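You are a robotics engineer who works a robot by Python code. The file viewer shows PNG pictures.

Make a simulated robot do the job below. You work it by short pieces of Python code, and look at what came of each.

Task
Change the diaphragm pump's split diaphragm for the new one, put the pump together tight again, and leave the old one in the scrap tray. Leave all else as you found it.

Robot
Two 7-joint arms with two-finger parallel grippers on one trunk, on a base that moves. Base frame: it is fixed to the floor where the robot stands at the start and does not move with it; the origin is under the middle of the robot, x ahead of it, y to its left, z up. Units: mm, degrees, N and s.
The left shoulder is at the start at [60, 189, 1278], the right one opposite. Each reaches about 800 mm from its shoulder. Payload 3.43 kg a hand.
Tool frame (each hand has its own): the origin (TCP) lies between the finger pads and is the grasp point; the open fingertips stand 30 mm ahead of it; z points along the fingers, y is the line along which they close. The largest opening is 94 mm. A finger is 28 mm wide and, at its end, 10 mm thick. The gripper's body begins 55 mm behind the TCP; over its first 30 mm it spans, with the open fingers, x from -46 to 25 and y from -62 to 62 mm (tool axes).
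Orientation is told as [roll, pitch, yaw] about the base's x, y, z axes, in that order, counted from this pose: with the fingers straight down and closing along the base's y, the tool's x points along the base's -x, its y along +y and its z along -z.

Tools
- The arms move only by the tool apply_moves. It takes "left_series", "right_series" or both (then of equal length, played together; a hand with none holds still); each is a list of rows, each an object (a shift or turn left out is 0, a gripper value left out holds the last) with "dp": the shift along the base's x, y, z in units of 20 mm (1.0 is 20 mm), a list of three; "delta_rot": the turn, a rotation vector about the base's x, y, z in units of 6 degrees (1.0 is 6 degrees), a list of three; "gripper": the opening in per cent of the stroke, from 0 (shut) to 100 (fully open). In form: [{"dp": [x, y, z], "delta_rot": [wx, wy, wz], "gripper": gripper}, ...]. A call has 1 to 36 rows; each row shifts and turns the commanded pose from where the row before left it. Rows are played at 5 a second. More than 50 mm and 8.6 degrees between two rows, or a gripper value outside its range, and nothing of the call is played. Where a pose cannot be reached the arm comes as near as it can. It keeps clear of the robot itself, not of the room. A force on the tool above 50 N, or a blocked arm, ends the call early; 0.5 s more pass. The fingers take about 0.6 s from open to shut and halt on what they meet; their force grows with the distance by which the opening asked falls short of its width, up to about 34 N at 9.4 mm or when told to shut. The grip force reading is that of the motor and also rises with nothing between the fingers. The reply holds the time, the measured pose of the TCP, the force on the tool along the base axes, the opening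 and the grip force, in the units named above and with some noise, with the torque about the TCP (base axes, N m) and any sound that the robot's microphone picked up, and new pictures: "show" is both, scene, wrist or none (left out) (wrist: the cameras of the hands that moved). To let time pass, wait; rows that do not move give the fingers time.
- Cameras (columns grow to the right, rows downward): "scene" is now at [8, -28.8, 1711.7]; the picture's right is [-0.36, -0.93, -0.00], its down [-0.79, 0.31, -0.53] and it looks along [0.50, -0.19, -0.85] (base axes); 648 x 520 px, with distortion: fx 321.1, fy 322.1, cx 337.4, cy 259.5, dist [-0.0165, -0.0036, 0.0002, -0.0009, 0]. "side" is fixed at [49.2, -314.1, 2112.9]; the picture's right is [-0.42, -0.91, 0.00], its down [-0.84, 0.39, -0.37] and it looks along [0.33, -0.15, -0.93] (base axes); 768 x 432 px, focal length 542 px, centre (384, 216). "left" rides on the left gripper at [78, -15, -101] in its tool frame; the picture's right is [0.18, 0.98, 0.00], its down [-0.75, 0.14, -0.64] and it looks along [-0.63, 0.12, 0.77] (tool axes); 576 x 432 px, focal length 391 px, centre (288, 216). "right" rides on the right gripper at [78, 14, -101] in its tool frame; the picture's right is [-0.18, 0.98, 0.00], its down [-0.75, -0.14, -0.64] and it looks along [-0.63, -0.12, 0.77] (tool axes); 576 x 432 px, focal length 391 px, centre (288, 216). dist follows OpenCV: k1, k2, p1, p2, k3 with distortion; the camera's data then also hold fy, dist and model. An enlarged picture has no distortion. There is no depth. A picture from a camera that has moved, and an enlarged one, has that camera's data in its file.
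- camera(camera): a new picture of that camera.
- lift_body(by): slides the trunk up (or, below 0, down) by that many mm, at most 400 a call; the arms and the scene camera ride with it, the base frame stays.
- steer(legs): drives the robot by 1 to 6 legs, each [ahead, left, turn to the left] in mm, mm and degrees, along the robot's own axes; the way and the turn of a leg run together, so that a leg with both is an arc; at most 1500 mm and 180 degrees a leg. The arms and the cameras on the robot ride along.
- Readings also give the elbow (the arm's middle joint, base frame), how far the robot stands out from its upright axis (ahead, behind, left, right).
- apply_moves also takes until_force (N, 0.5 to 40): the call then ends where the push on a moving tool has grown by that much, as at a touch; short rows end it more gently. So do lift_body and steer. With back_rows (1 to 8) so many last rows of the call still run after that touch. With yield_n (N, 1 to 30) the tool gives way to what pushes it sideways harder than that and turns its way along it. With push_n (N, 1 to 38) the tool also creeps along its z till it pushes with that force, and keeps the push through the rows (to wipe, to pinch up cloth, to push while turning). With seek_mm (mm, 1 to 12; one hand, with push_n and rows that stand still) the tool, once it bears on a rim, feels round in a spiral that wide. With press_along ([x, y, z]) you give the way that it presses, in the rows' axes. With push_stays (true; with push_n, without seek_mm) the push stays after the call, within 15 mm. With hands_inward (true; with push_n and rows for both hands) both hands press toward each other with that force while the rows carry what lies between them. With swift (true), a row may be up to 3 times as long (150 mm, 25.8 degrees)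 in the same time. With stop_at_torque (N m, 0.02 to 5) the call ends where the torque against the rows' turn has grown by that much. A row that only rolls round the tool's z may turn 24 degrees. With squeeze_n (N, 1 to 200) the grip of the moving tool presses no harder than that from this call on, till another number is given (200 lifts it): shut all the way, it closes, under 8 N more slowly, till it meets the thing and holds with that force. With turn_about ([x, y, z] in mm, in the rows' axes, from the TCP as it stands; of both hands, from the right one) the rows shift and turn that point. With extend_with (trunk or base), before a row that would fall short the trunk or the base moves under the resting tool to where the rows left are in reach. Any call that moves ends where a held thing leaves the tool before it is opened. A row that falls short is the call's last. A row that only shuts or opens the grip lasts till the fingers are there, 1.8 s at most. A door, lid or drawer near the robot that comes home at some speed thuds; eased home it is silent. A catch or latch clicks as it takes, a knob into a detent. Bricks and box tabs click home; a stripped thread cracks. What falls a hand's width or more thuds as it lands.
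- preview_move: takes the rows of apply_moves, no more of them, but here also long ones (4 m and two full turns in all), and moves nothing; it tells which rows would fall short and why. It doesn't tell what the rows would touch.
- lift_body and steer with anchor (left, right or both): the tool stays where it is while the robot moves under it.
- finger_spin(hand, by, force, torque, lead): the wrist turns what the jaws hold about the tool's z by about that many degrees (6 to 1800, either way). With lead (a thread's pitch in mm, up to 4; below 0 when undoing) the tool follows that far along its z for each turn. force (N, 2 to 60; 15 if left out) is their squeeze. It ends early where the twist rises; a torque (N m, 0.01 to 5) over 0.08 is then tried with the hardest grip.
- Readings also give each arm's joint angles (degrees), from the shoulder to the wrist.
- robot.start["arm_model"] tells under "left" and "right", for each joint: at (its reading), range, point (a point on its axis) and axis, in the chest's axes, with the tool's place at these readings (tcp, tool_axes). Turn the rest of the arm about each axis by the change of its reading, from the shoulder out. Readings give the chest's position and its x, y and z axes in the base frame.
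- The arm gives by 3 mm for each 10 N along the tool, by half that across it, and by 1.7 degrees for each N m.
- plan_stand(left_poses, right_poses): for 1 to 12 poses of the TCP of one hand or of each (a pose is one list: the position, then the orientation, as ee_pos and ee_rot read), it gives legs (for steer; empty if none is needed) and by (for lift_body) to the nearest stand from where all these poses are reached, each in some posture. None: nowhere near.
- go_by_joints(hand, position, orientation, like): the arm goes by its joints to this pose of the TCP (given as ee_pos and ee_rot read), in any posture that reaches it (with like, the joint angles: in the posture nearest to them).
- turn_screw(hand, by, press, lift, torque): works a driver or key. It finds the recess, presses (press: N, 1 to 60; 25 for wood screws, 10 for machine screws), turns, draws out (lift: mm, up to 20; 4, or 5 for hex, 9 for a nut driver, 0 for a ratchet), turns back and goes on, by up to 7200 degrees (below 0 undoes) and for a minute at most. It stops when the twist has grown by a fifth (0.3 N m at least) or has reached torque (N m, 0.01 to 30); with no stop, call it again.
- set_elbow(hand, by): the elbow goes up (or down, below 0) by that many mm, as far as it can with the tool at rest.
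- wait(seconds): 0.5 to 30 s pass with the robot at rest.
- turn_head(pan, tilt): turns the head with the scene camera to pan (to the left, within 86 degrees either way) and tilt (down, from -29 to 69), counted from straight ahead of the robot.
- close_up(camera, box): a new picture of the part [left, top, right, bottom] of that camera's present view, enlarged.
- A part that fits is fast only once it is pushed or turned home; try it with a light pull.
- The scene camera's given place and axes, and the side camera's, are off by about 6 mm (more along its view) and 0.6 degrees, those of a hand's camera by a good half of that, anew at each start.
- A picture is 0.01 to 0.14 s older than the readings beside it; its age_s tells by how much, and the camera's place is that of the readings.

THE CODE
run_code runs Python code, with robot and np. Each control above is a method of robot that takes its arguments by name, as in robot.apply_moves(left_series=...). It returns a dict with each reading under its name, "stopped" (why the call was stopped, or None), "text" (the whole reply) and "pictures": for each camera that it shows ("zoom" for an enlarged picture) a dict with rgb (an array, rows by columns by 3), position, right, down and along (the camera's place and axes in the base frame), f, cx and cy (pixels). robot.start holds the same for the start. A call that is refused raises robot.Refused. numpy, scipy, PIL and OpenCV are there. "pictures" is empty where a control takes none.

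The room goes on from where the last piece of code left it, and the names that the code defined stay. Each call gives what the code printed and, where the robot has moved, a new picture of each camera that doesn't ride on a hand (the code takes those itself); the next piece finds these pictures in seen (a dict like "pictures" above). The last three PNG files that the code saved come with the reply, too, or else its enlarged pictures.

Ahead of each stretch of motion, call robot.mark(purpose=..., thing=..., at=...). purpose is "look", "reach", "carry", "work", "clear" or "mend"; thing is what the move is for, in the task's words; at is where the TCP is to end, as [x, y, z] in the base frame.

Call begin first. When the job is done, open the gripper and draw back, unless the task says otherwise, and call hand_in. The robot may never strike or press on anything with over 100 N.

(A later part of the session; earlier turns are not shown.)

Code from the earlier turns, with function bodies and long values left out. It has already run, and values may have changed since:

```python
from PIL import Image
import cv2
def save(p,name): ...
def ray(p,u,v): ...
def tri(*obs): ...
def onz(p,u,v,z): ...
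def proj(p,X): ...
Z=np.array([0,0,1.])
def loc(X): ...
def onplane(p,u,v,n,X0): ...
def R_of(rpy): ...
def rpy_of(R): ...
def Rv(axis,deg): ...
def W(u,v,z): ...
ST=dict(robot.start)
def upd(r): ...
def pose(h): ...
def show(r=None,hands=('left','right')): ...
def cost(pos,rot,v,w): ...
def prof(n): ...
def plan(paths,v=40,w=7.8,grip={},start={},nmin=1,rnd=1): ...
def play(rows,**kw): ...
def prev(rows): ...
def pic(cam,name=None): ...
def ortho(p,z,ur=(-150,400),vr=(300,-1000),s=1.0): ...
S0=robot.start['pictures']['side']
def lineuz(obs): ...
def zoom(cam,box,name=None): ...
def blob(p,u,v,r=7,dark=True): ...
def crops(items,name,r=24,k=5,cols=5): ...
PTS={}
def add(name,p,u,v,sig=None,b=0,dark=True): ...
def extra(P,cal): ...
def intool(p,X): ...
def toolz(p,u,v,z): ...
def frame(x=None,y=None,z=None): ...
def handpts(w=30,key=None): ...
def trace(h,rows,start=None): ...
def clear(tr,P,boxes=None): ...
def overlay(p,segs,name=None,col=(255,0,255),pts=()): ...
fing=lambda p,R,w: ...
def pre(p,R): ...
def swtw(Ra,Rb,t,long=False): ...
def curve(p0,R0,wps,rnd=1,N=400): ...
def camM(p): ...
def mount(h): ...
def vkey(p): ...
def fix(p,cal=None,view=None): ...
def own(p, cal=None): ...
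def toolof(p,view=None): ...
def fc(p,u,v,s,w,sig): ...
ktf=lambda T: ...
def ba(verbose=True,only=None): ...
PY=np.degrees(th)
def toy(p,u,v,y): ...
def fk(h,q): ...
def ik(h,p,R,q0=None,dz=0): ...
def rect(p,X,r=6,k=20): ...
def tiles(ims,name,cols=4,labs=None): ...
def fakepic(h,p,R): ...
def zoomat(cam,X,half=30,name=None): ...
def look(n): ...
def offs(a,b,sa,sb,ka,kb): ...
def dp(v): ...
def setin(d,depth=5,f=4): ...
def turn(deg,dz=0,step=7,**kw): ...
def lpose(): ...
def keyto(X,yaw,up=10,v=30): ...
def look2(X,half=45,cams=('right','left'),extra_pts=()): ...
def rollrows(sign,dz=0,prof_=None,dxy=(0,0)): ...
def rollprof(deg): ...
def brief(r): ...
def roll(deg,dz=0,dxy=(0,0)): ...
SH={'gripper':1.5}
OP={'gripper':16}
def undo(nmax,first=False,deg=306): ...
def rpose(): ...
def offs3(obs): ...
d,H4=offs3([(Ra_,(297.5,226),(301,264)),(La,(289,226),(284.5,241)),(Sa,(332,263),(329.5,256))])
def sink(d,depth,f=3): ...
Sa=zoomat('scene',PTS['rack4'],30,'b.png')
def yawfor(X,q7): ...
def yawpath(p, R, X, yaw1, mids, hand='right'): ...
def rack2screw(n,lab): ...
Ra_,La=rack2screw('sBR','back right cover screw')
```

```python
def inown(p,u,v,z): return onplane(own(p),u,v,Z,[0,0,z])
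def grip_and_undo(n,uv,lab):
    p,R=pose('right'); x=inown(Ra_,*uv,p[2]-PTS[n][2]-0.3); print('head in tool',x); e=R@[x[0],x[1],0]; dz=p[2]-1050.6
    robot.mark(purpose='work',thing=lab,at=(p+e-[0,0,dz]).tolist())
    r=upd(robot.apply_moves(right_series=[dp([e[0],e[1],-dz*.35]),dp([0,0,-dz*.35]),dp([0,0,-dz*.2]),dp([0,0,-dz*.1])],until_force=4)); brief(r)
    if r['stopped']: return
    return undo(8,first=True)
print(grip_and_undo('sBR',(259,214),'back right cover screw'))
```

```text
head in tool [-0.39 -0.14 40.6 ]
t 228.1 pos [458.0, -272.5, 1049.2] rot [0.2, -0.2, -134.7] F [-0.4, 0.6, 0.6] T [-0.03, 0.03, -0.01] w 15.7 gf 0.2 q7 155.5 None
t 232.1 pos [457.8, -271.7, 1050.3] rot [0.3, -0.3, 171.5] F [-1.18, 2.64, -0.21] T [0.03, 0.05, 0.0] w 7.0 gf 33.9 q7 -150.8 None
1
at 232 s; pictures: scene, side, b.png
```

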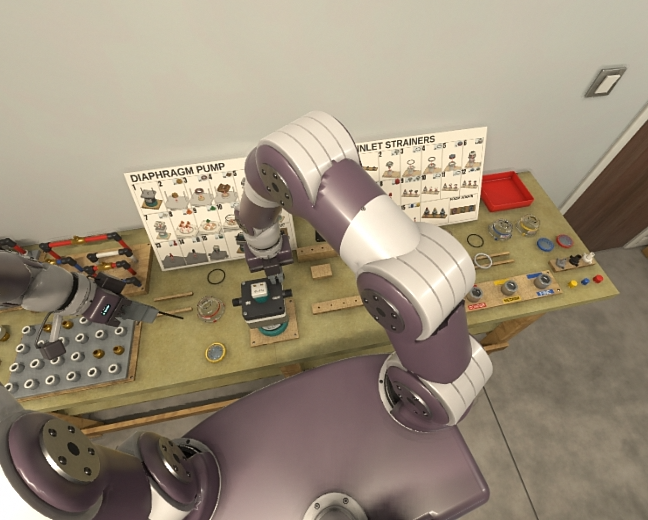

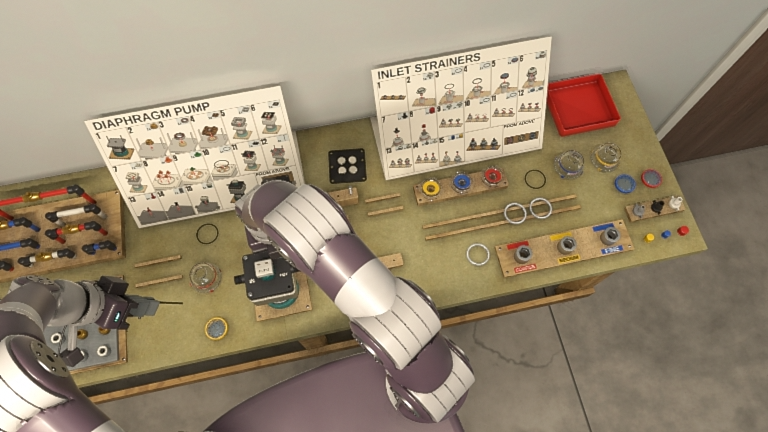

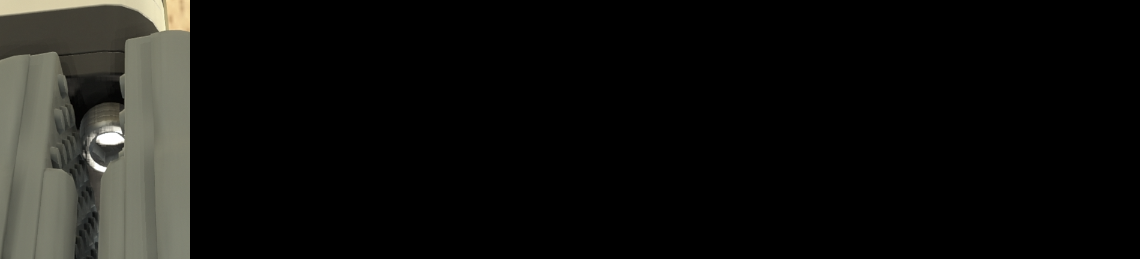

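```python
def undo(nmin,nmax,first=False,deg=306):
    ims=[]
    for i in range(nmax):
        F=np.array(ST.get('right_mean force',[0,0,0])); c=np.clip(F[:2]*0.12,-.5,.5); up=1.7 if i>=nmin-1 else 0.9
        rows=([] if (first and i==0) else [OP]+roll(-deg,-LAST[0],c)+[{}])+[SH]+roll(deg,up)+([{},{},{}] if i>=nmin-1 else [{},{}])
        r=upd(robot.apply_moves(right_series=rows)); brief(r); LAST[0]=up
        ims.append(cv2.resize(zoom('right',[235,110,315,200])['rgb'][:,130:446],None,fx=.6,fy=.6))
        F=r['right_mean force']
        if r['stopped'] or (F[2]>-1.0 and i>=nmin-1) or np.hypot(F[0],F[1])>8: break
    tiles(ims,'b.png',cols=7); return i+1
LAST=[1.2]
print(undo(5,6))
```

```text
t 239.5 pos [457.6, -271.1, 1051.9] rot [0.0, 0.0, 171.4] F [3.84, 1.14, -3.24] T [0.07, -0.09, -0.03] w 7.1 gf 34.1 q7 -150.8 None
t 247.8 pos [457.3, -270.9, 1051.8] rot [0.2, -0.3, 171.6] F [-0.41, -0.09, -0.63] T [0.0, -0.03, 0.01] w 7.0 gf 34.2 q7 -150.8 None
t 255.2 pos [457.2, -271.0, 1051.7] rot [0.1, -0.2, 171.8] F [1.12, -0.85, -3.18] T [0.04, -0.08, -0.03] w 6.8 gf 33.7 q7 -151.0 None
t 263.4 pos [457.5, -270.9, 1051.9] rot [0.3, -0.4, 171.5] F [0.51, -0.14, -1.2] T [0.05, -0.02, -0.02] w 6.8 gf 33.6 q7 -150.9 None
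t 270.9 pos [459.1, -271.9, 1054.4] rot [0.3, -0.5, 171.4] F [0.58, 2.25, 0.14] T [0.06, -0.01, 0.0] w 6.7 gf 33.9 q7 -151.1 None
5
at 271 s; pictures: scene, side, b.png
```

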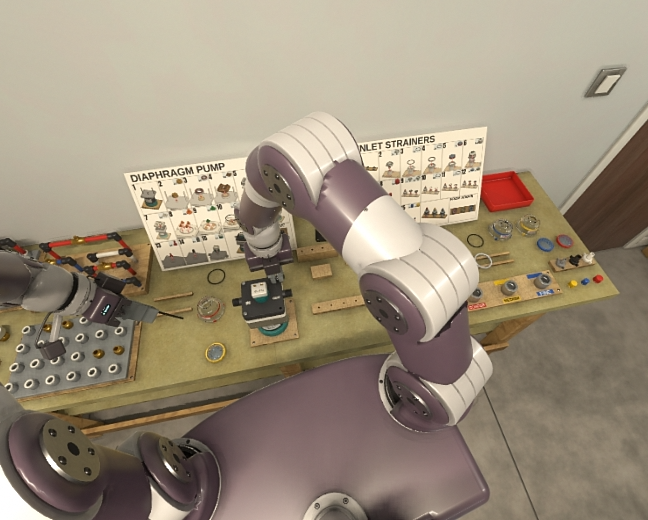

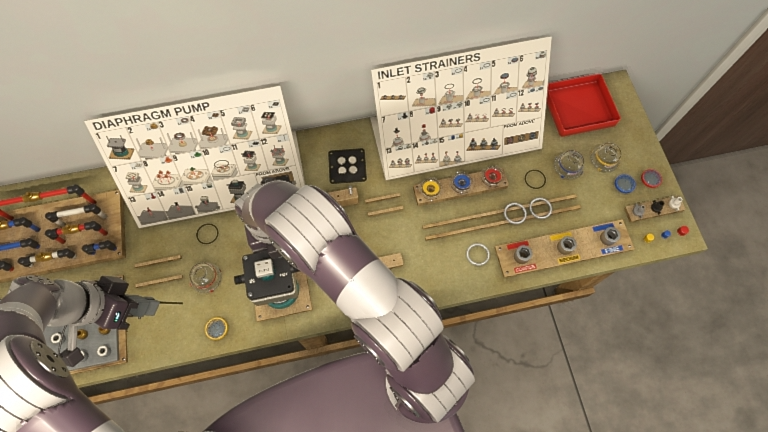

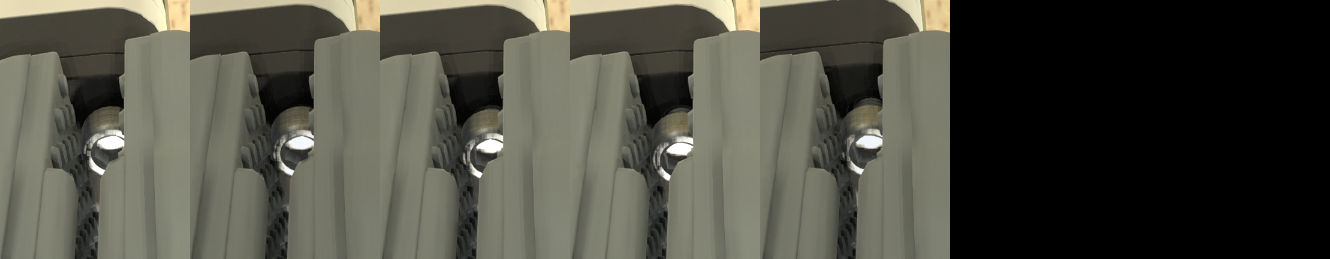

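```python
def out2rack(lab,hole,far=False):
    robot.mark(purpose='carry',thing=lab,at=(PTS[hole]+[0,0,60]).tolist())
    r=upd(robot.apply_moves(right_series=[dp([0,0,3]),dp([0,0,7])]+[dp([0,0,14])]*4+[dp([0,0,9]),dp([0,0,4])],until_force=6)); brief(r)
    if r['stopped']: return None,None,None
    p,R=pose('right'); yaw=PY+45; Rr_=R_of([0,0,yaw]); tgt=PTS[hole]+[0,0,7]-Rr_@[0.5,0.3,97]
    if far: mids=[(0.1,p+(tgt-p)*[.04,.0,0]+[0,0,30]),(0.35,p+(tgt-p)*[.3,.25,0]+[0,0,45]),(0.6,p+(tgt-p)*[.6,.55,0]+[0,0,15]),(0.88,tgt+(p-tgt)*[.08,.1,0]+[0,0,62]),(1,tgt+[0,0,20])]
    else: mids=[(0.25,p+(tgt-p)*[.25,.25,0]+[0,0,0]),(0.85,tgt+(p-tgt)*[.1,.1,0]+[0,0,62]),(1,tgt+[0,0,20])]
    rows=plan({'right':yawpath(p,R,tgt,yaw,mids)},w=8.3)
    pv=prev(rows); tr=trace('right',rows['right_series']); c=clear(tr,np.array([[0,0,97.],[0,0,70]])); print(len(tr),c)
    if 'every row' not in pv['text'] or c[0]<8: return None,None,None
    r=play(rows); brief(r); return look3(PTS[hole])
def look3(X):
    a=zoomat('right',X,36); b=zoomat('left',X,36); c=zoomat('scene',X,43)
    Image.fromarray(np.hstack([a['rgb'],b['rgb'],c['rgb'][44:476,108:540]])).save('a.png'); return a,b,c
Ra_,La,Sa=out2rack('back right cover screw','rack3')
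```

```text
t 275.4 pos [458.5, -273.4, 1131.4] rot [0.5, -0.6, 171.4] F [0.9, 0.1, -0.4] T [0.01, -0.01, 0.01] w 6.7 gf 34.0 q7 -150.8 None
every row is in reach
21 (np.float64(16.4), 0, 'pump', array([ 0.,  0., 97.]))
t 280.5 pos [582.3, -438.1, 996.8] rot [-0.6, 0.7, 32.9] F [1.3, -0.6, -0.5] T [0.01, 0.01, -0.03] w 6.7 gf 33.7 q7 -34.7 None
at 280 s; pictures: scene, side, a.png
```

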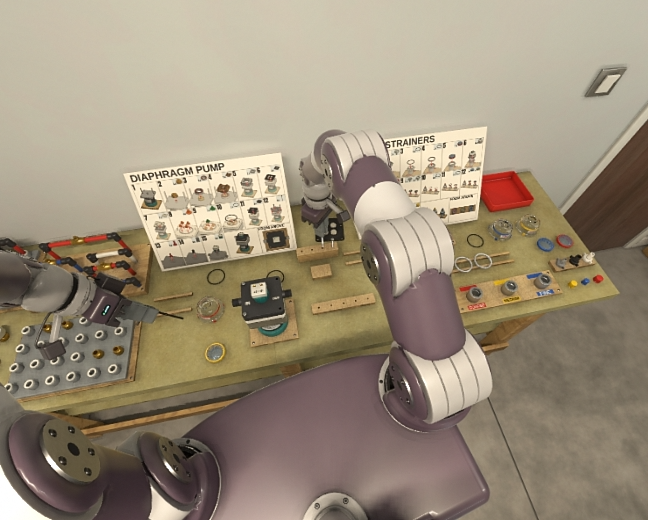

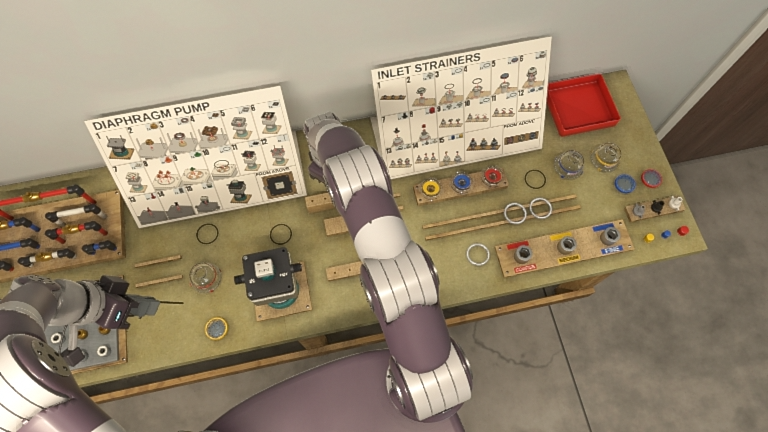

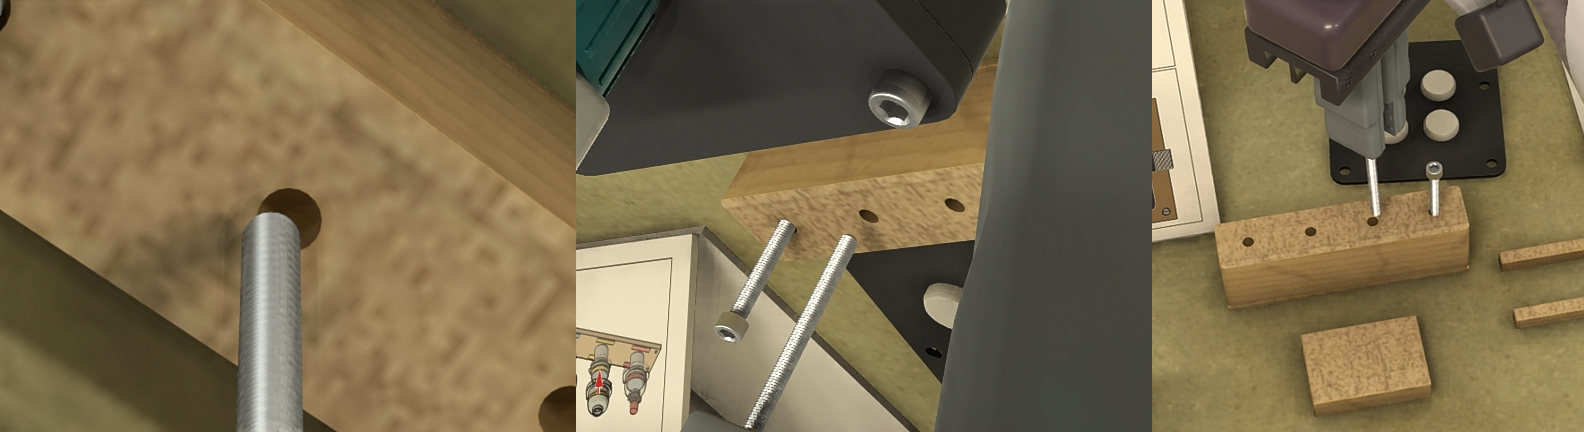

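```python
def off_(h1,k1,h2,k2,h3=None,k3=None):
    obs=[(Ra_,h1,k1)]
    if h2: obs.append((La,(h2[0]-576,h2[1]),(k2[0]-576,k2[1])))
    if h3: obs.append((Sa,(h3[0]-1152+108,h3[1]+44),(k3[0]-1152+108,k3[1]+44)))
    return offs3(obs)[0]
def sink(d,depth,f=3,level=False,tipz=96):
    z0=rpose()[0][2]; n=int(np.ceil((depth-3)/5)); p,R=pose('right'); kw={}
    rows=[dp([-d[0]*0.8,-d[1]*0.8,-(d[2]-2)*0.6]),dp([-d[0]*0.2,-d[1]*0.2,-(d[2]-2)*0.4]),dp([0,0,-1]),dp([0,0,-1.5]),dp([0,0,-2.5])]+[dp([0,0,-(depth-3)/n])]*n
    if level:
        rv=np.degrees(np.cross(R[:,2],-Z)); rows[0]['delta_rot']=(rv/6).tolist(); kw['turn_about']=(R[:,2]*tipz).tolist()
    r=upd(robot.apply_moves(right_series=rows,until_force=f,**kw)); brief(r); s=z0-rpose()[0][2]-d[2]; print('tip below top',s); return r,s
d=off_((289,219),(271,237),(868.5,216),(848,239),(1372,221),(1376,213))
r,s=sink(d,41,level=True)
Ra_,La,Sa=look3(PTS['rack3'])
```

```text
hole [ 582.67 -438.27  889.71] [0.1, 0.3, 0.4] tip [ 581.35 -440.17  898.1 ] [0.3, 0.4, 0.7] tip-hole [-1.32 -1.9   8.4 ] tip in tool [ 1.81 -0.25 98.29]
t 282.1 pos [582.8, -437.4, 989.1] rot [0.0, -0.2, 32.8] F [-0.3, -0.3, -0.1] T [-0.01, -0.01, 0.02] w 6.7 gf 33.9 q7 -35.9 stopped in row 5 (right hand): the force on the tool changed by as much as was asked; the commanded pose now lies on the row's line, as far along as the tool got
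tip below top -0.5121380988724695
at 282 s; pictures: scene, side, a.png
```

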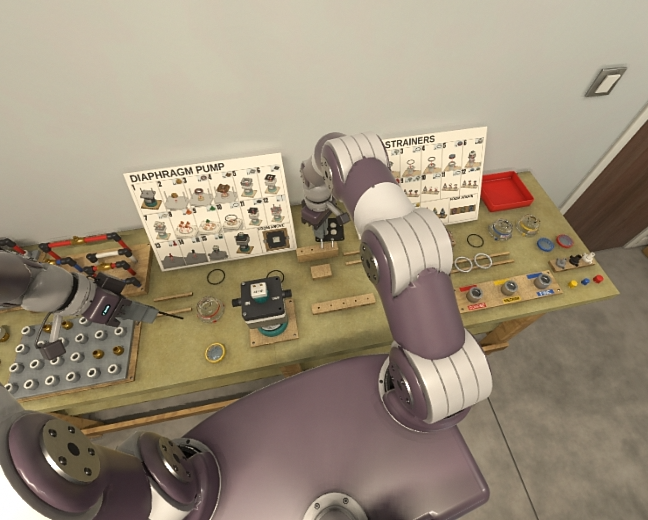

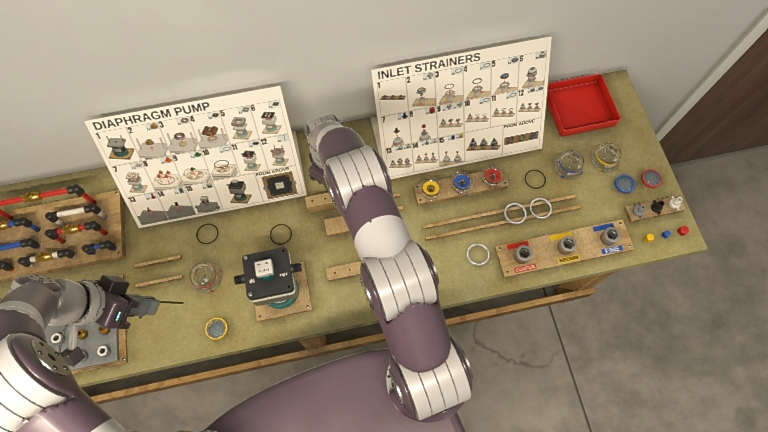

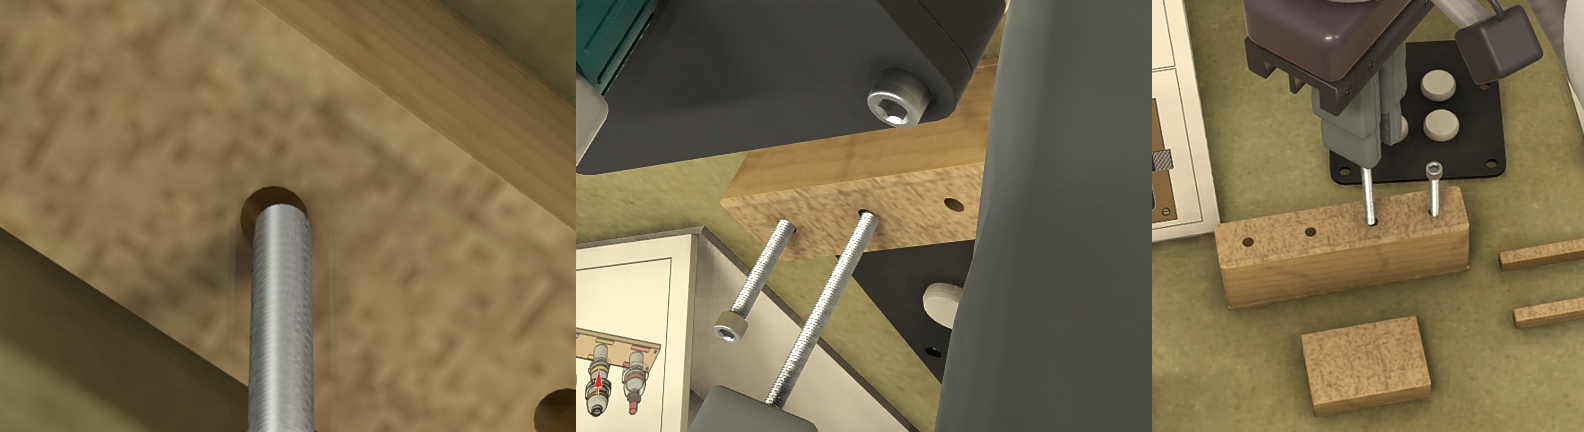

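```python
def off_own(p,h,k,tipz,height):
    K=inown(p,*k,tipz); Hh=inown(p,*h,tipz+height); d=pose('right')[1]@(K-Hh); print('tip',K,'hole',Hh,'d',d); return d
d=off_own(Ra_,(273.5,217),(283,229),98,0.4); d2=off_((273.5,217),(283,229),(868.5,216),(870,218),(1372,221),(1370.5,221))
d=(d+d2)/2; z0=rpose()[0][2]
r=upd(robot.apply_moves(right_series=[dp([-d[0]*.6,-d[1]*.6,1]),dp([-d[0]*.4,-d[1]*.4,0]),dp([0,0,-1]),dp([0,0,-1.5]),dp([0,0,-2.5])]+[dp([0,0,-4.8])]*8,until_force=3)); brief(r); print(z0-rpose()[0][2])
Ra_,La,Sa=look3(PTS['rack3'])
```

```text
tip [ 1.76 -0.3  98.  ] hole [ 2.78 -0.93 98.4 ] d [0.51 1.08 0.4 ]
hole [ 582.36 -438.83  890.24] [0.5, 0.3, 0.6] tip [ 582.56 -437.91  890.93] [0.5, 0.4, 0.8] tip-hole [0.2  0.92 0.7 ] tip in tool [ 2.3   0.24 97.36]
t 285.2 pos [582.2, -436.7, 953.7] rot [0.1, -0.2, 32.8] F [0.0, -0.2, 0.2] T [0.01, -0.05, -0.01] w 6.7 gf 33.8 q7 -36.1 stopped in row 13 (right hand): the force on the tool changed by as much as was asked; the commanded pose now lies on the row's line, as far along as the tool got
35.6498287300808
at 285 s; pictures: scene, side, a.png
```

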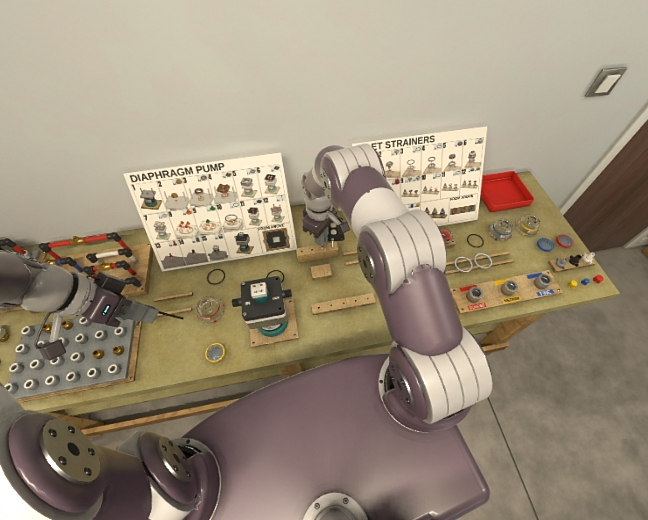

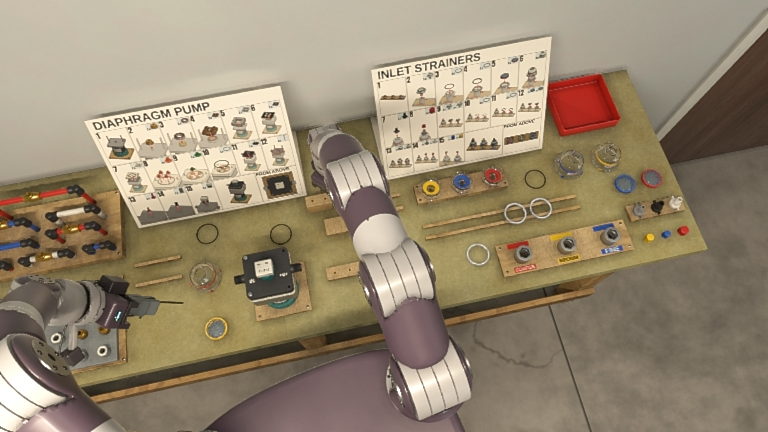

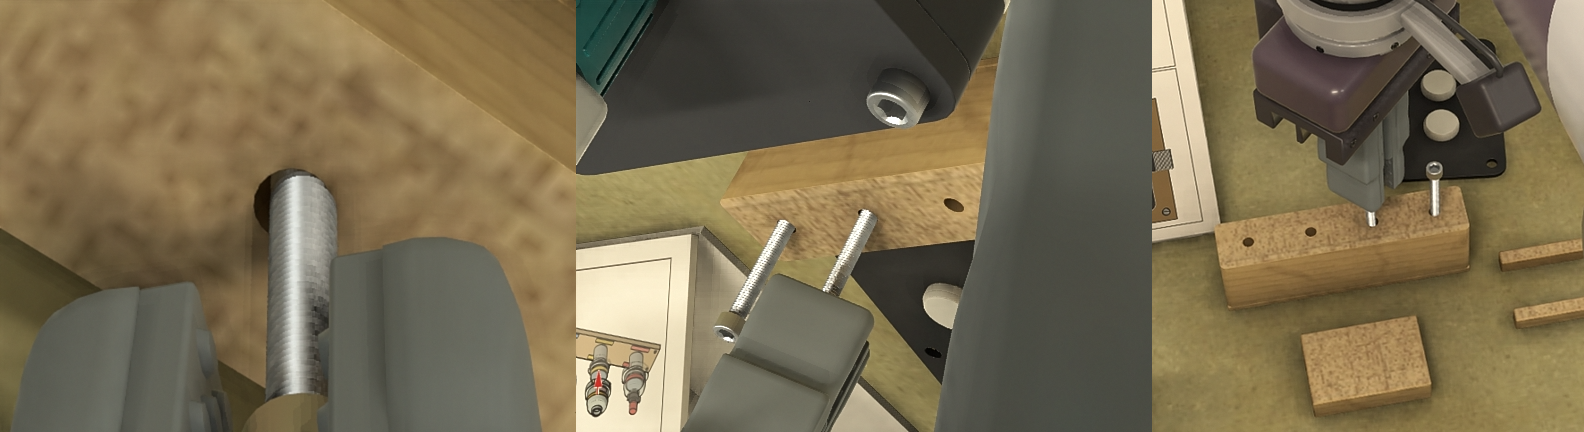

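```python
Ra_,La=rack2screw('sBL','back left cover screw')
```

```text
every row is in reach
23 (np.float64(18.8), 19, 'switch', array([-14., -18.,  30.]))
t 290.7 pos [473.8, -195.2, 1061.9] rot [0.1, -0.1, -125.8] F [0.1, 0.5, 0.4] T [0.03, -0.01, -0.01] w 15.6 gf 0.1 q7 155.3 None
tool [ 473.63 -194.59 1060.95] [   0.11   -0.12 -125.93] X in tool [ 2.31  1.49 37.84]
at 291 s; pictures: scene, side, a.png
```

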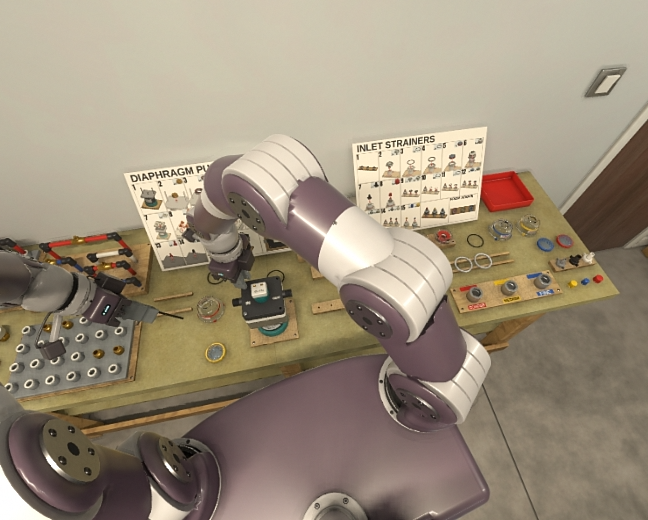

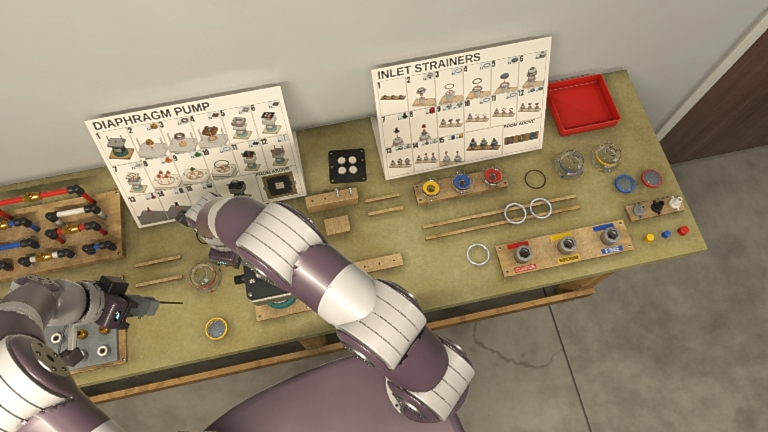

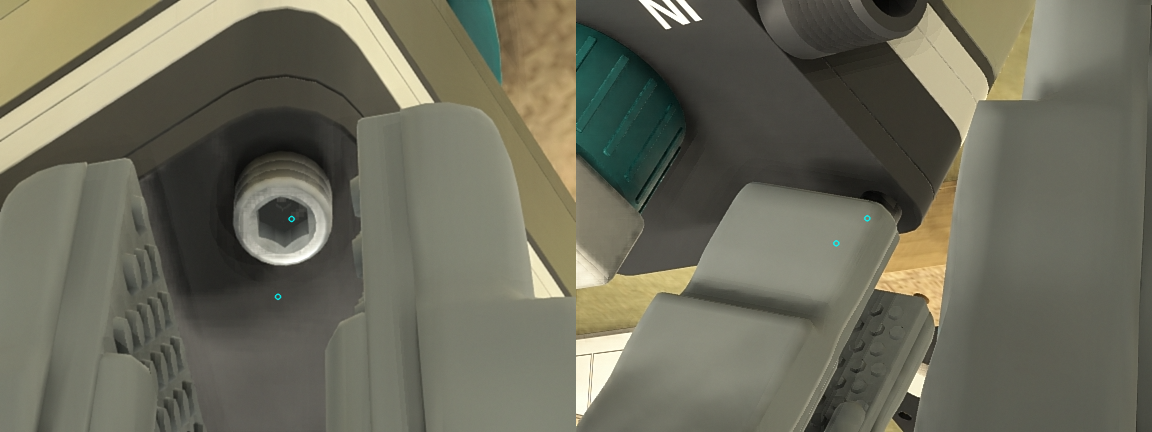

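```python
def grip_and_undo(n,uv,lab,nmin=6,deg=314):
    p,R=pose('right'); x=inown(Ra_,*uv,p[2]-PTS[n][2]-0.3); print('head in tool',x); e=R@[x[0],x[1],0]; dz=p[2]-1050.8
    robot.mark(purpose='work',thing=lab,at=(p+e-[0,0,dz]).tolist())
    r=upd(robot.apply_moves(right_series=[dp([e[0],e[1],-dz*.3]),dp([0,0,-dz*.35]),dp([0,0,-dz*.25]),dp([0,0,-dz*.1])],until_force=4)); brief(r)
    if r['stopped']: return
    ST['right_mean force']=[0,0,0]
    return undo(nmin,nmin+1,first=True,deg=deg)
print(grip_and_undo('sBL',(284,222),'back left cover screw'))
```

```text
head in tool [ 1.73  0.78 38.5 ]
t 292.0 pos [477.0, -194.4, 1052.5] rot [0.1, 0.0, -125.7] F [-0.6, -0.3, -0.8] T [0.0, -0.03, 0.0] w 15.6 gf 0.1 q7 155.1 None
t 296.0 pos [477.4, -193.0, 1053.9] rot [0.4, -0.3, -171.5] F [-2.54, -0.33, -1.8] T [0.02, 0.06, 0.02] w 6.0 gf 34.6 q7 -158.8 None
t 303.9 pos [477.7, -193.2, 1052.7] rot [0.1, -0.1, -171.7] F [-1.68, -0.68, -1.31] T [-0.04, 0.05, -0.05] w 6.0 gf 34.0 q7 -158.9 None
t 311.7 pos [477.3, -193.2, 1052.2] rot [0.2, -0.4, -171.4] F [-1.13, -2.39, -0.03] T [-0.06, 0.02, 0.04] w 6.0 gf 34.5 q7 -159.1 None
t 319.5 pos [477.6, -193.3, 1053.3] rot [0.4, -0.4, -171.8] F [-2.8, -0.98, -1.74] T [-0.04, 0.09, 0.01] w 6.9 gf 33.6 q7 -158.7 None
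t 327.3 pos [478.0, -193.3, 1053.6] rot [0.3, -0.4, -171.7] F [-2.84, -0.91, -2.94] T [-0.03, 0.04, -0.01] w 7.3 gf 34.2 q7 -159.2 None
t 335.3 pos [477.9, -193.4, 1055.0] rot [0.4, -0.4, -171.8] F [-1.37, -0.94, 0.22] T [0.04, 0.06, -0.02] w 7.4 gf 33.5 q7 -158.7 None
6
at 335 s; pictures: scene, side, b.png
```

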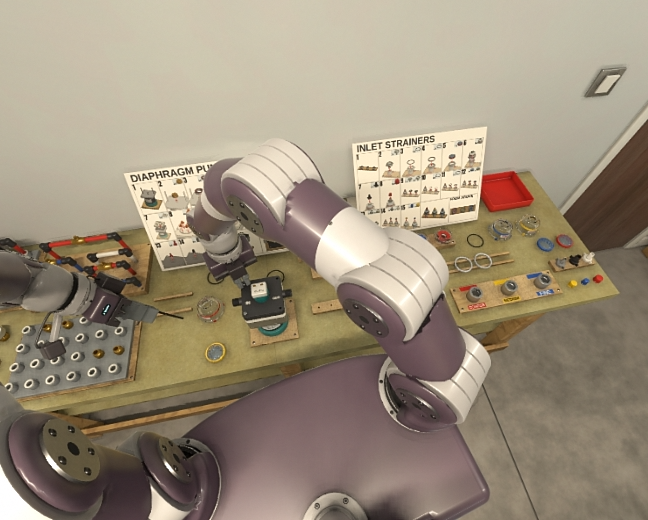

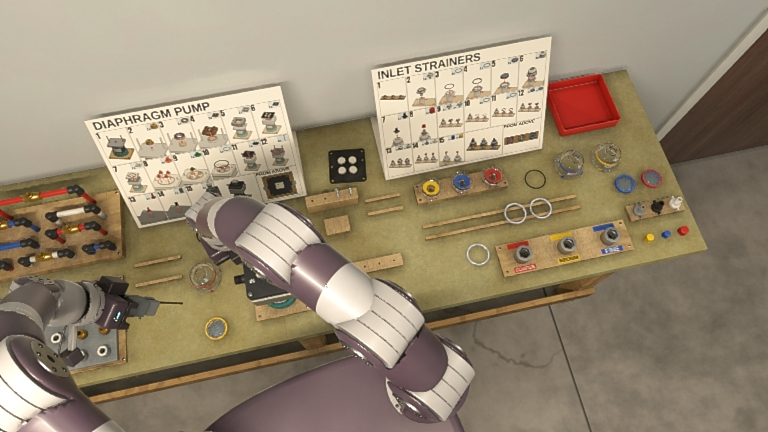

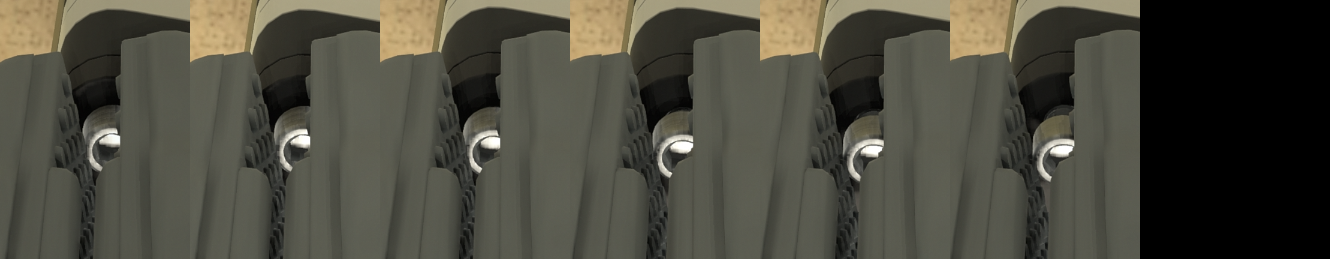

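```python
pv=prev({'right_series':[dp([0,0,13])]*6+[dp([0,0,3])]})
if 'every row' in pv['text']: Ra_,La,Sa=out2rack('back left cover screw','rack2')
```

```text
every row is in reach
t 339.8 pos [478.8, -195.1, 1134.5] rot [0.3, -0.4, -172.0] F [-0.4, -0.2, -0.5] T [0.0, 0.0, -0.05] w 7.4 gf 33.4 q7 -158.8 None
every row is in reach
23 (np.float64(19.5), 0, 'pump', array([ 0.,  0., 97.]))
t 345.4 pos [587.4, -406.2, 994.1] rot [-0.1, 0.3, 32.9] F [0.6, -0.5, -0.8] T [-0.01, -0.02, 0.01] w 7.4 gf 34.1 q7 -32.1 None
at 345 s; pictures: scene, side, a.png
```

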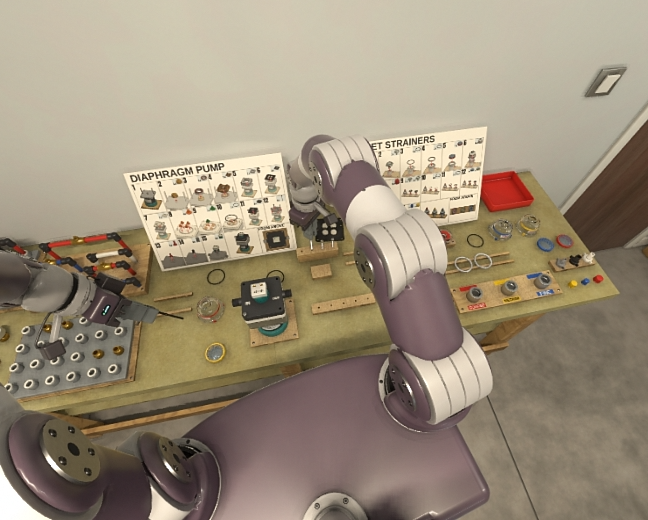

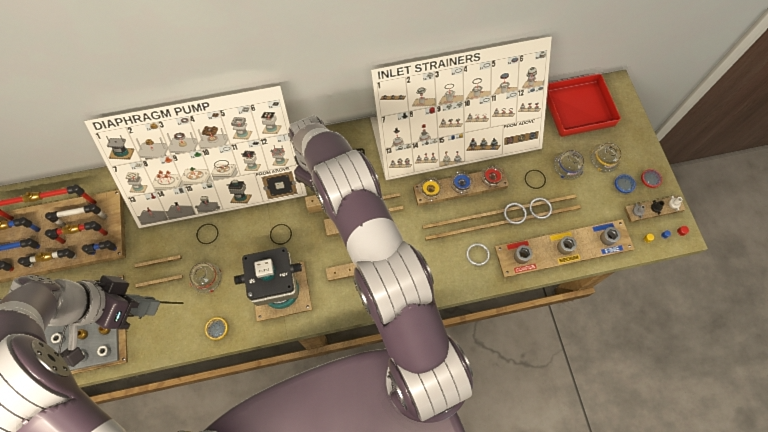

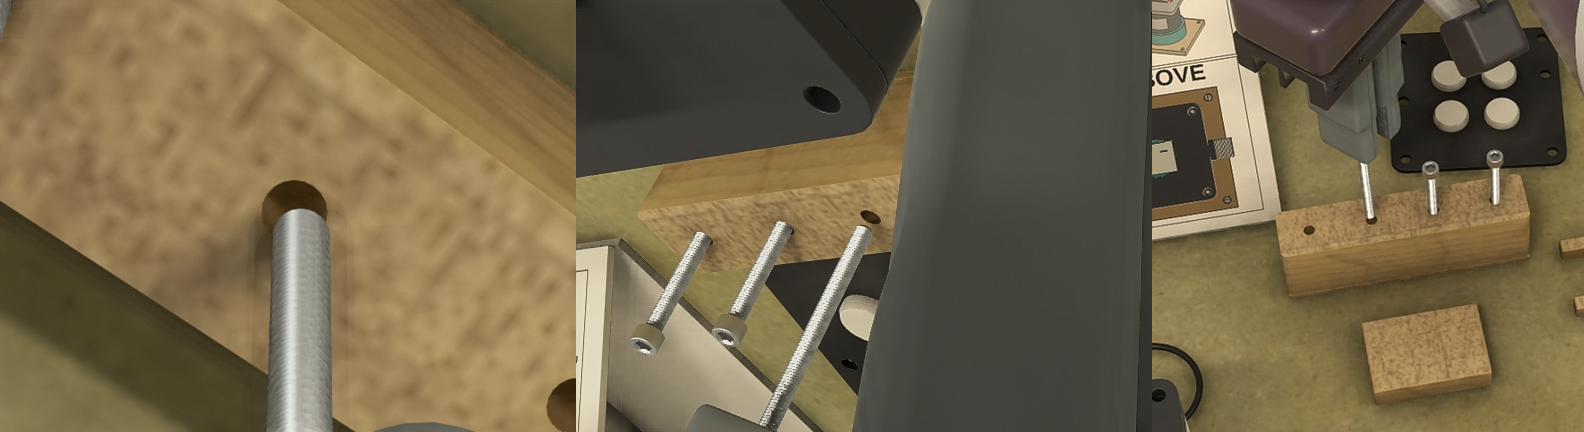

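```python
d=off_((294.5,211),(301,233),(870.5,217),(862.5,230),(1371.5,220),(1370,215.5))
r,s=sink(d,41)
Ra_,La,Sa=look3(PTS['rack2'])
```

```text
hole [ 588.77 -406.7   890.25] [0.5, 0.9, 0.4] tip [ 588.31 -406.13  895.33] [0.4, 0.7, 0.4] tip-hole [-0.47  0.58  5.09] tip in tool [-0.56 -0.38 98.04]
t 348.6 pos [590.7, -406.6, 953.8] rot [0.0, 0.3, 32.9] F [0.5, -0.4, -0.2] T [0.0, -0.04, 0.03] w 7.4 gf 34.0 q7 -32.2 stopped in row 13 (right hand): the force on the tool changed by as much as was asked; the commanded pose now lies on the row's line, as far along as the tool got
tip below top 35.15051764829968
at 349 s; pictures: scene, side, a.png
```

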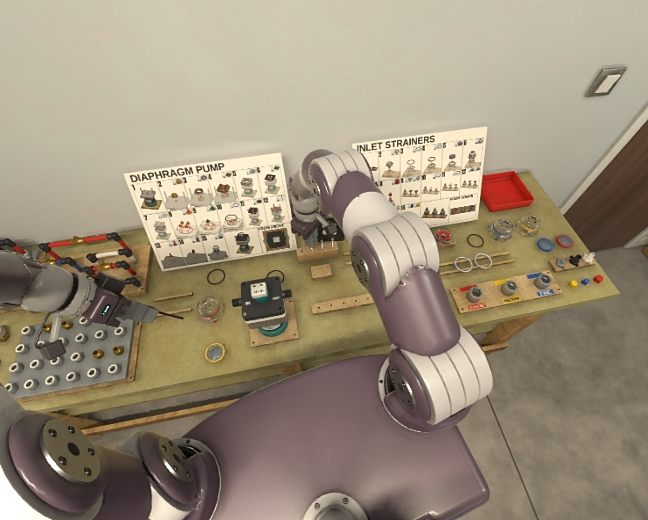

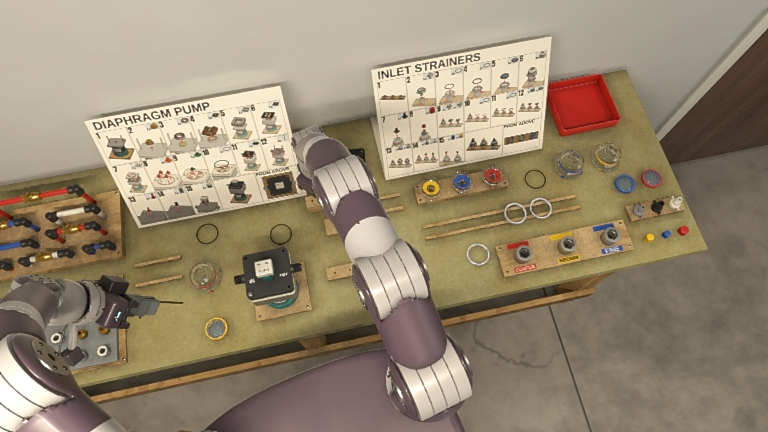

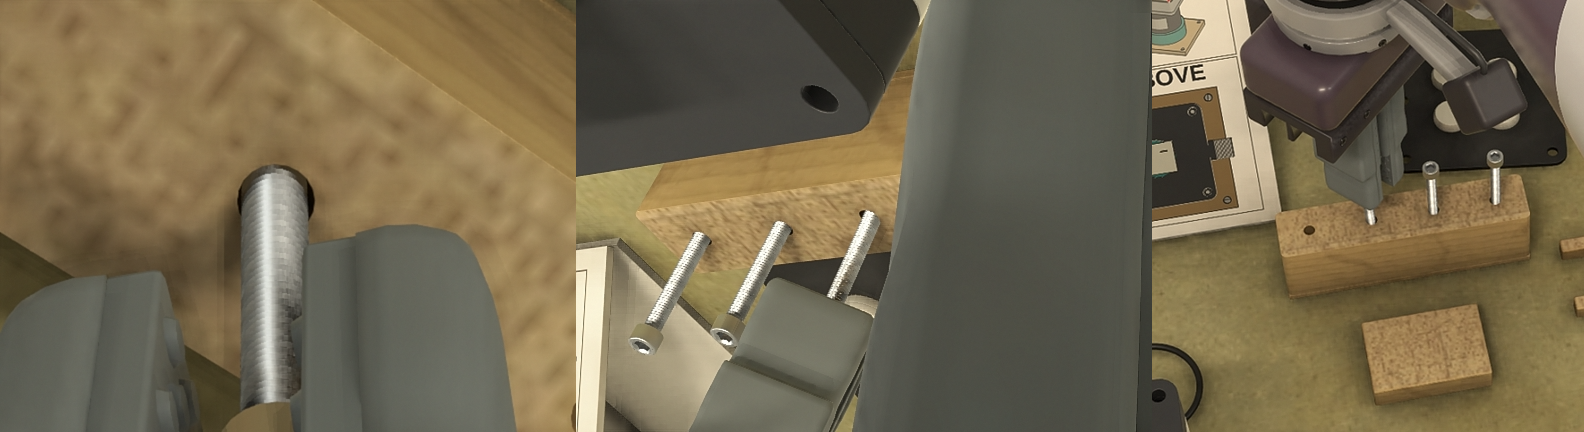

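```python
SC0=dict(robot.start['pictures']['scene']); SC0['cam']='scene'
for n,a,b in [('pump sheet TR',(283,85),(360,125)),('pump sheet BR',(305,197),(364,218)),('str TL',(372,70),(425,120)),('str BL',(387,180),(423,213)),('str TR',(551,37),(552,109)),('str BR',(543,148),(534,200))]:
    X,e=tri((fix(S0),*a),(fix(SC0),*b)); print(n,loc(X),e)
Ra_,La=rack2screw('sFL','front left cover screw')
```

```text
pump sheet TR [ 388.35 -104.   1107.5 ] [2.3, 2.3]
pump sheet BR [213.62 -95.63 885.09] [0.7, 0.7]
str TL [ 383.85 -304.38 1108.47] [1.0, 1.0]
str BL [ 226.86 -306.53  859.09] [0.3, 0.3]
str TR [ 380.31 -721.41 1113.03] [1.0, 1.0]
str BR [ 234.44 -728.87  849.24] [0.5, 0.5]
every row is in reach
22 (np.float64(16.6), 18, 'switch', array([-14.,  18.,  30.]))
t 353.9 pos [397.5, -177.9, 1063.4] rot [-0.1, 0.0, -117.7] F [0.5, 1.3, -1.1] T [0.04, -0.01, -0.03] w 16.1 gf 0.2 q7 154.8 None
tool [ 395.94 -175.95 1064.29] [  -0.09    0.1  -117.84] X in tool [ 0.67  2.   40.69]
at 354 s; pictures: scene, side, a.png
```

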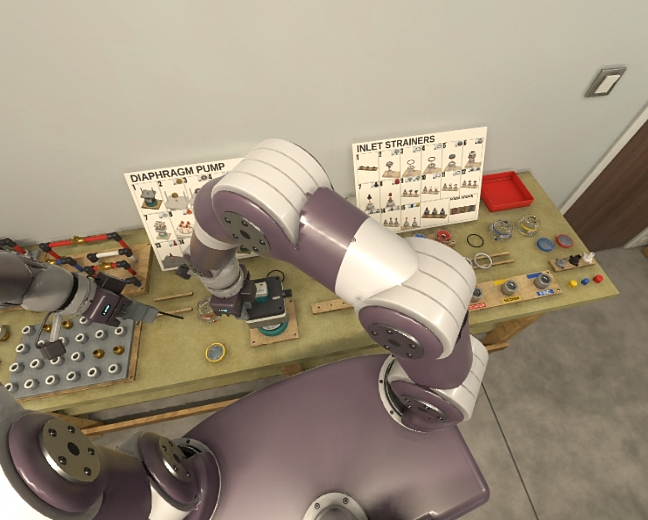

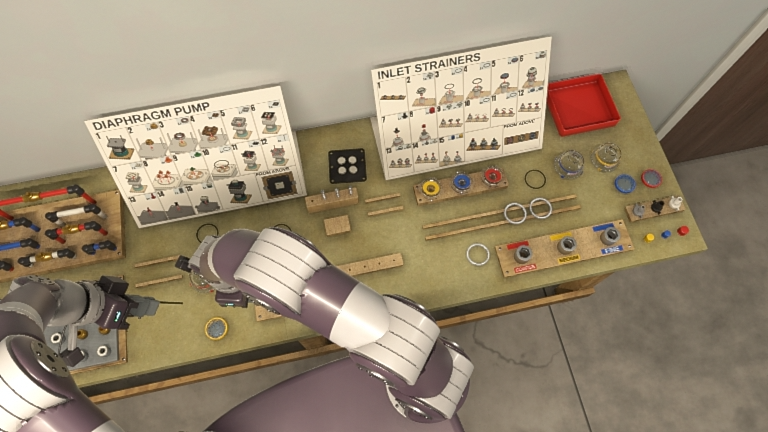

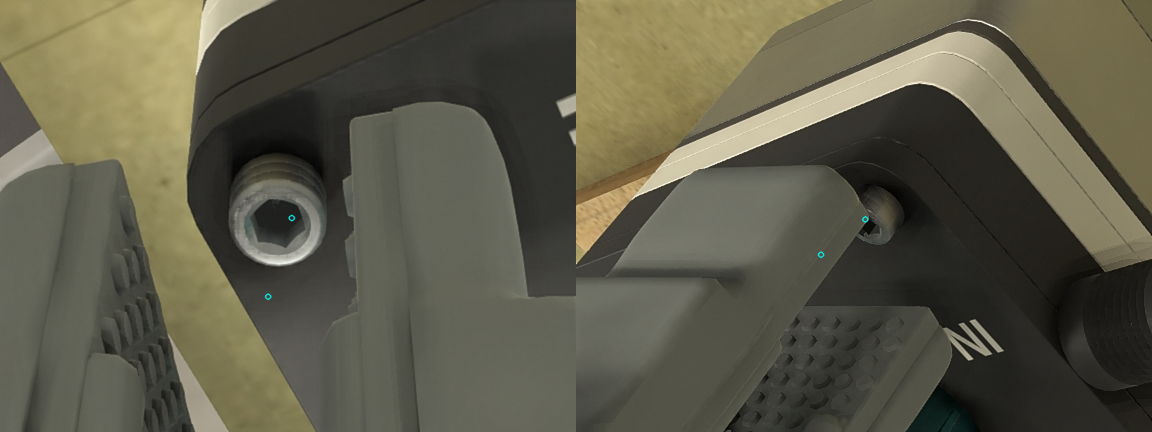

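```python
print(grip_and_undo('sFL',(278,222),'front left cover screw',nmin=5))
```

```text
head in tool [ 1.12  0.96 39.5 ]
t 355.2 pos [398.6, -175.4, 1050.9] rot [-0.1, 0.1, -117.6] F [1.1, 0.4, 0.4] T [-0.05, -0.03, 0.0] w 16.1 gf 0.1 q7 154.6 None
t 359.3 pos [399.8, -175.6, 1052.7] rot [0.2, 0.1, -163.5] F [4.28, -5.54, -3.34] T [-0.14, -0.13, 0.04] w 6.8 gf 34.3 q7 -158.5 None
t 367.9 pos [399.1, -175.2, 1052.8] rot [0.4, 0.2, -163.8] F [5.09, -5.6, -0.69] T [-0.1, -0.11, 0.02] w 6.2 gf 34.0 q7 -157.8 None
t 376.6 pos [399.0, -175.4, 1052.6] rot [0.1, 0.1, -163.6] F [2.21, -5.06, -0.6] T [-0.13, -0.09, 0.01] w 6.7 gf 34.4 q7 -158.6 None
t 385.6 pos [399.1, -175.3, 1052.7] rot [0.0, 0.1, -163.6] F [2.1, -4.25, 2.39] T [-0.12, -0.05, 0.01] w 6.8 gf 34.4 q7 -158.9 None
t 394.6 pos [399.2, -175.0, 1052.6] rot [0.1, 0.3, -163.8] F [3.71, -3.74, -0.64] T [-0.08, -0.03, -0.01] w 6.9 gf 34.2 q7 -158.5 None
5
at 395 s; pictures: scene, side, b.png
```

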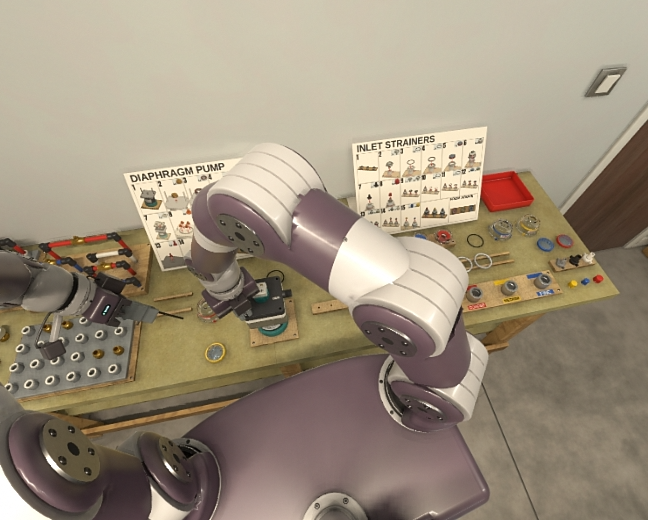

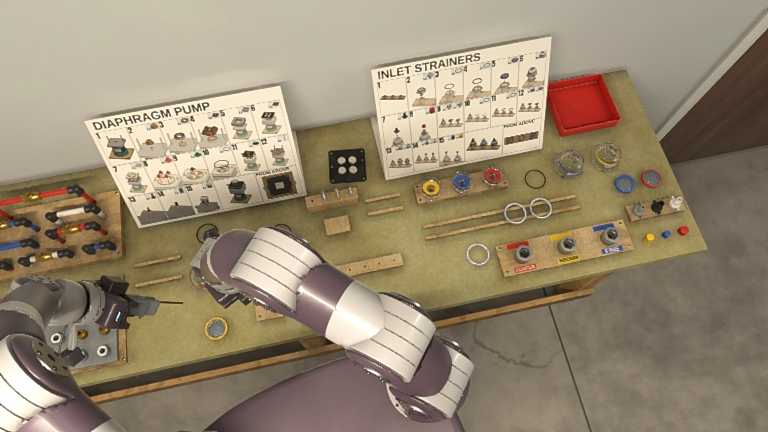

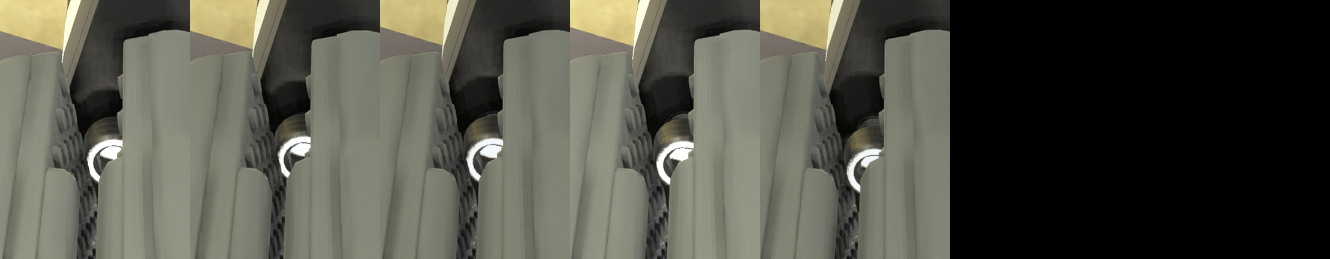

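```python
r=upd(robot.apply_moves(right_series=[dp([0.6,-0.6,1]),dp([0,0,1.5]),dp([0,0,1.5]),{},{}],until_force=8)); brief(r)
if not r['stopped'] and r['right_mean force'][2]>-2.5:
    pv=prev({'right_series':[dp([0,0,13])]*6+[dp([0,0,3])]})
    Ra_,La,Sa=out2rack('front left cover screw','rack1',far=True)
```

```text
t 396.6 pos [398.5, -176.1, 1057.8] rot [0.0, 0.1, -163.8] F [1.06, -0.21, -0.08] T [-0.03, -0.06, -0.02] w 6.9 gf 34.1 q7 -158.6 None
every row is in reach
t 400.3 pos [398.2, -175.6, 1135.7] rot [0.0, 0.0, -163.8] F [0.4, -0.6, -0.3] T [0.02, -0.02, -0.02] w 6.9 gf 34.3 q7 -158.9 None
every row is in reach
24 (np.float64(16.2), 6, 'switch', array([ 0.,  0., 97.]))
t 405.8 pos [595.3, -378.5, 995.5] rot [-0.2, 0.2, 32.4] F [0.5, 0.4, -0.8] T [0.01, -0.01, 0.01] w 6.9 gf 33.4 q7 -28.3 None
at 406 s; pictures: scene, side, a.png
```

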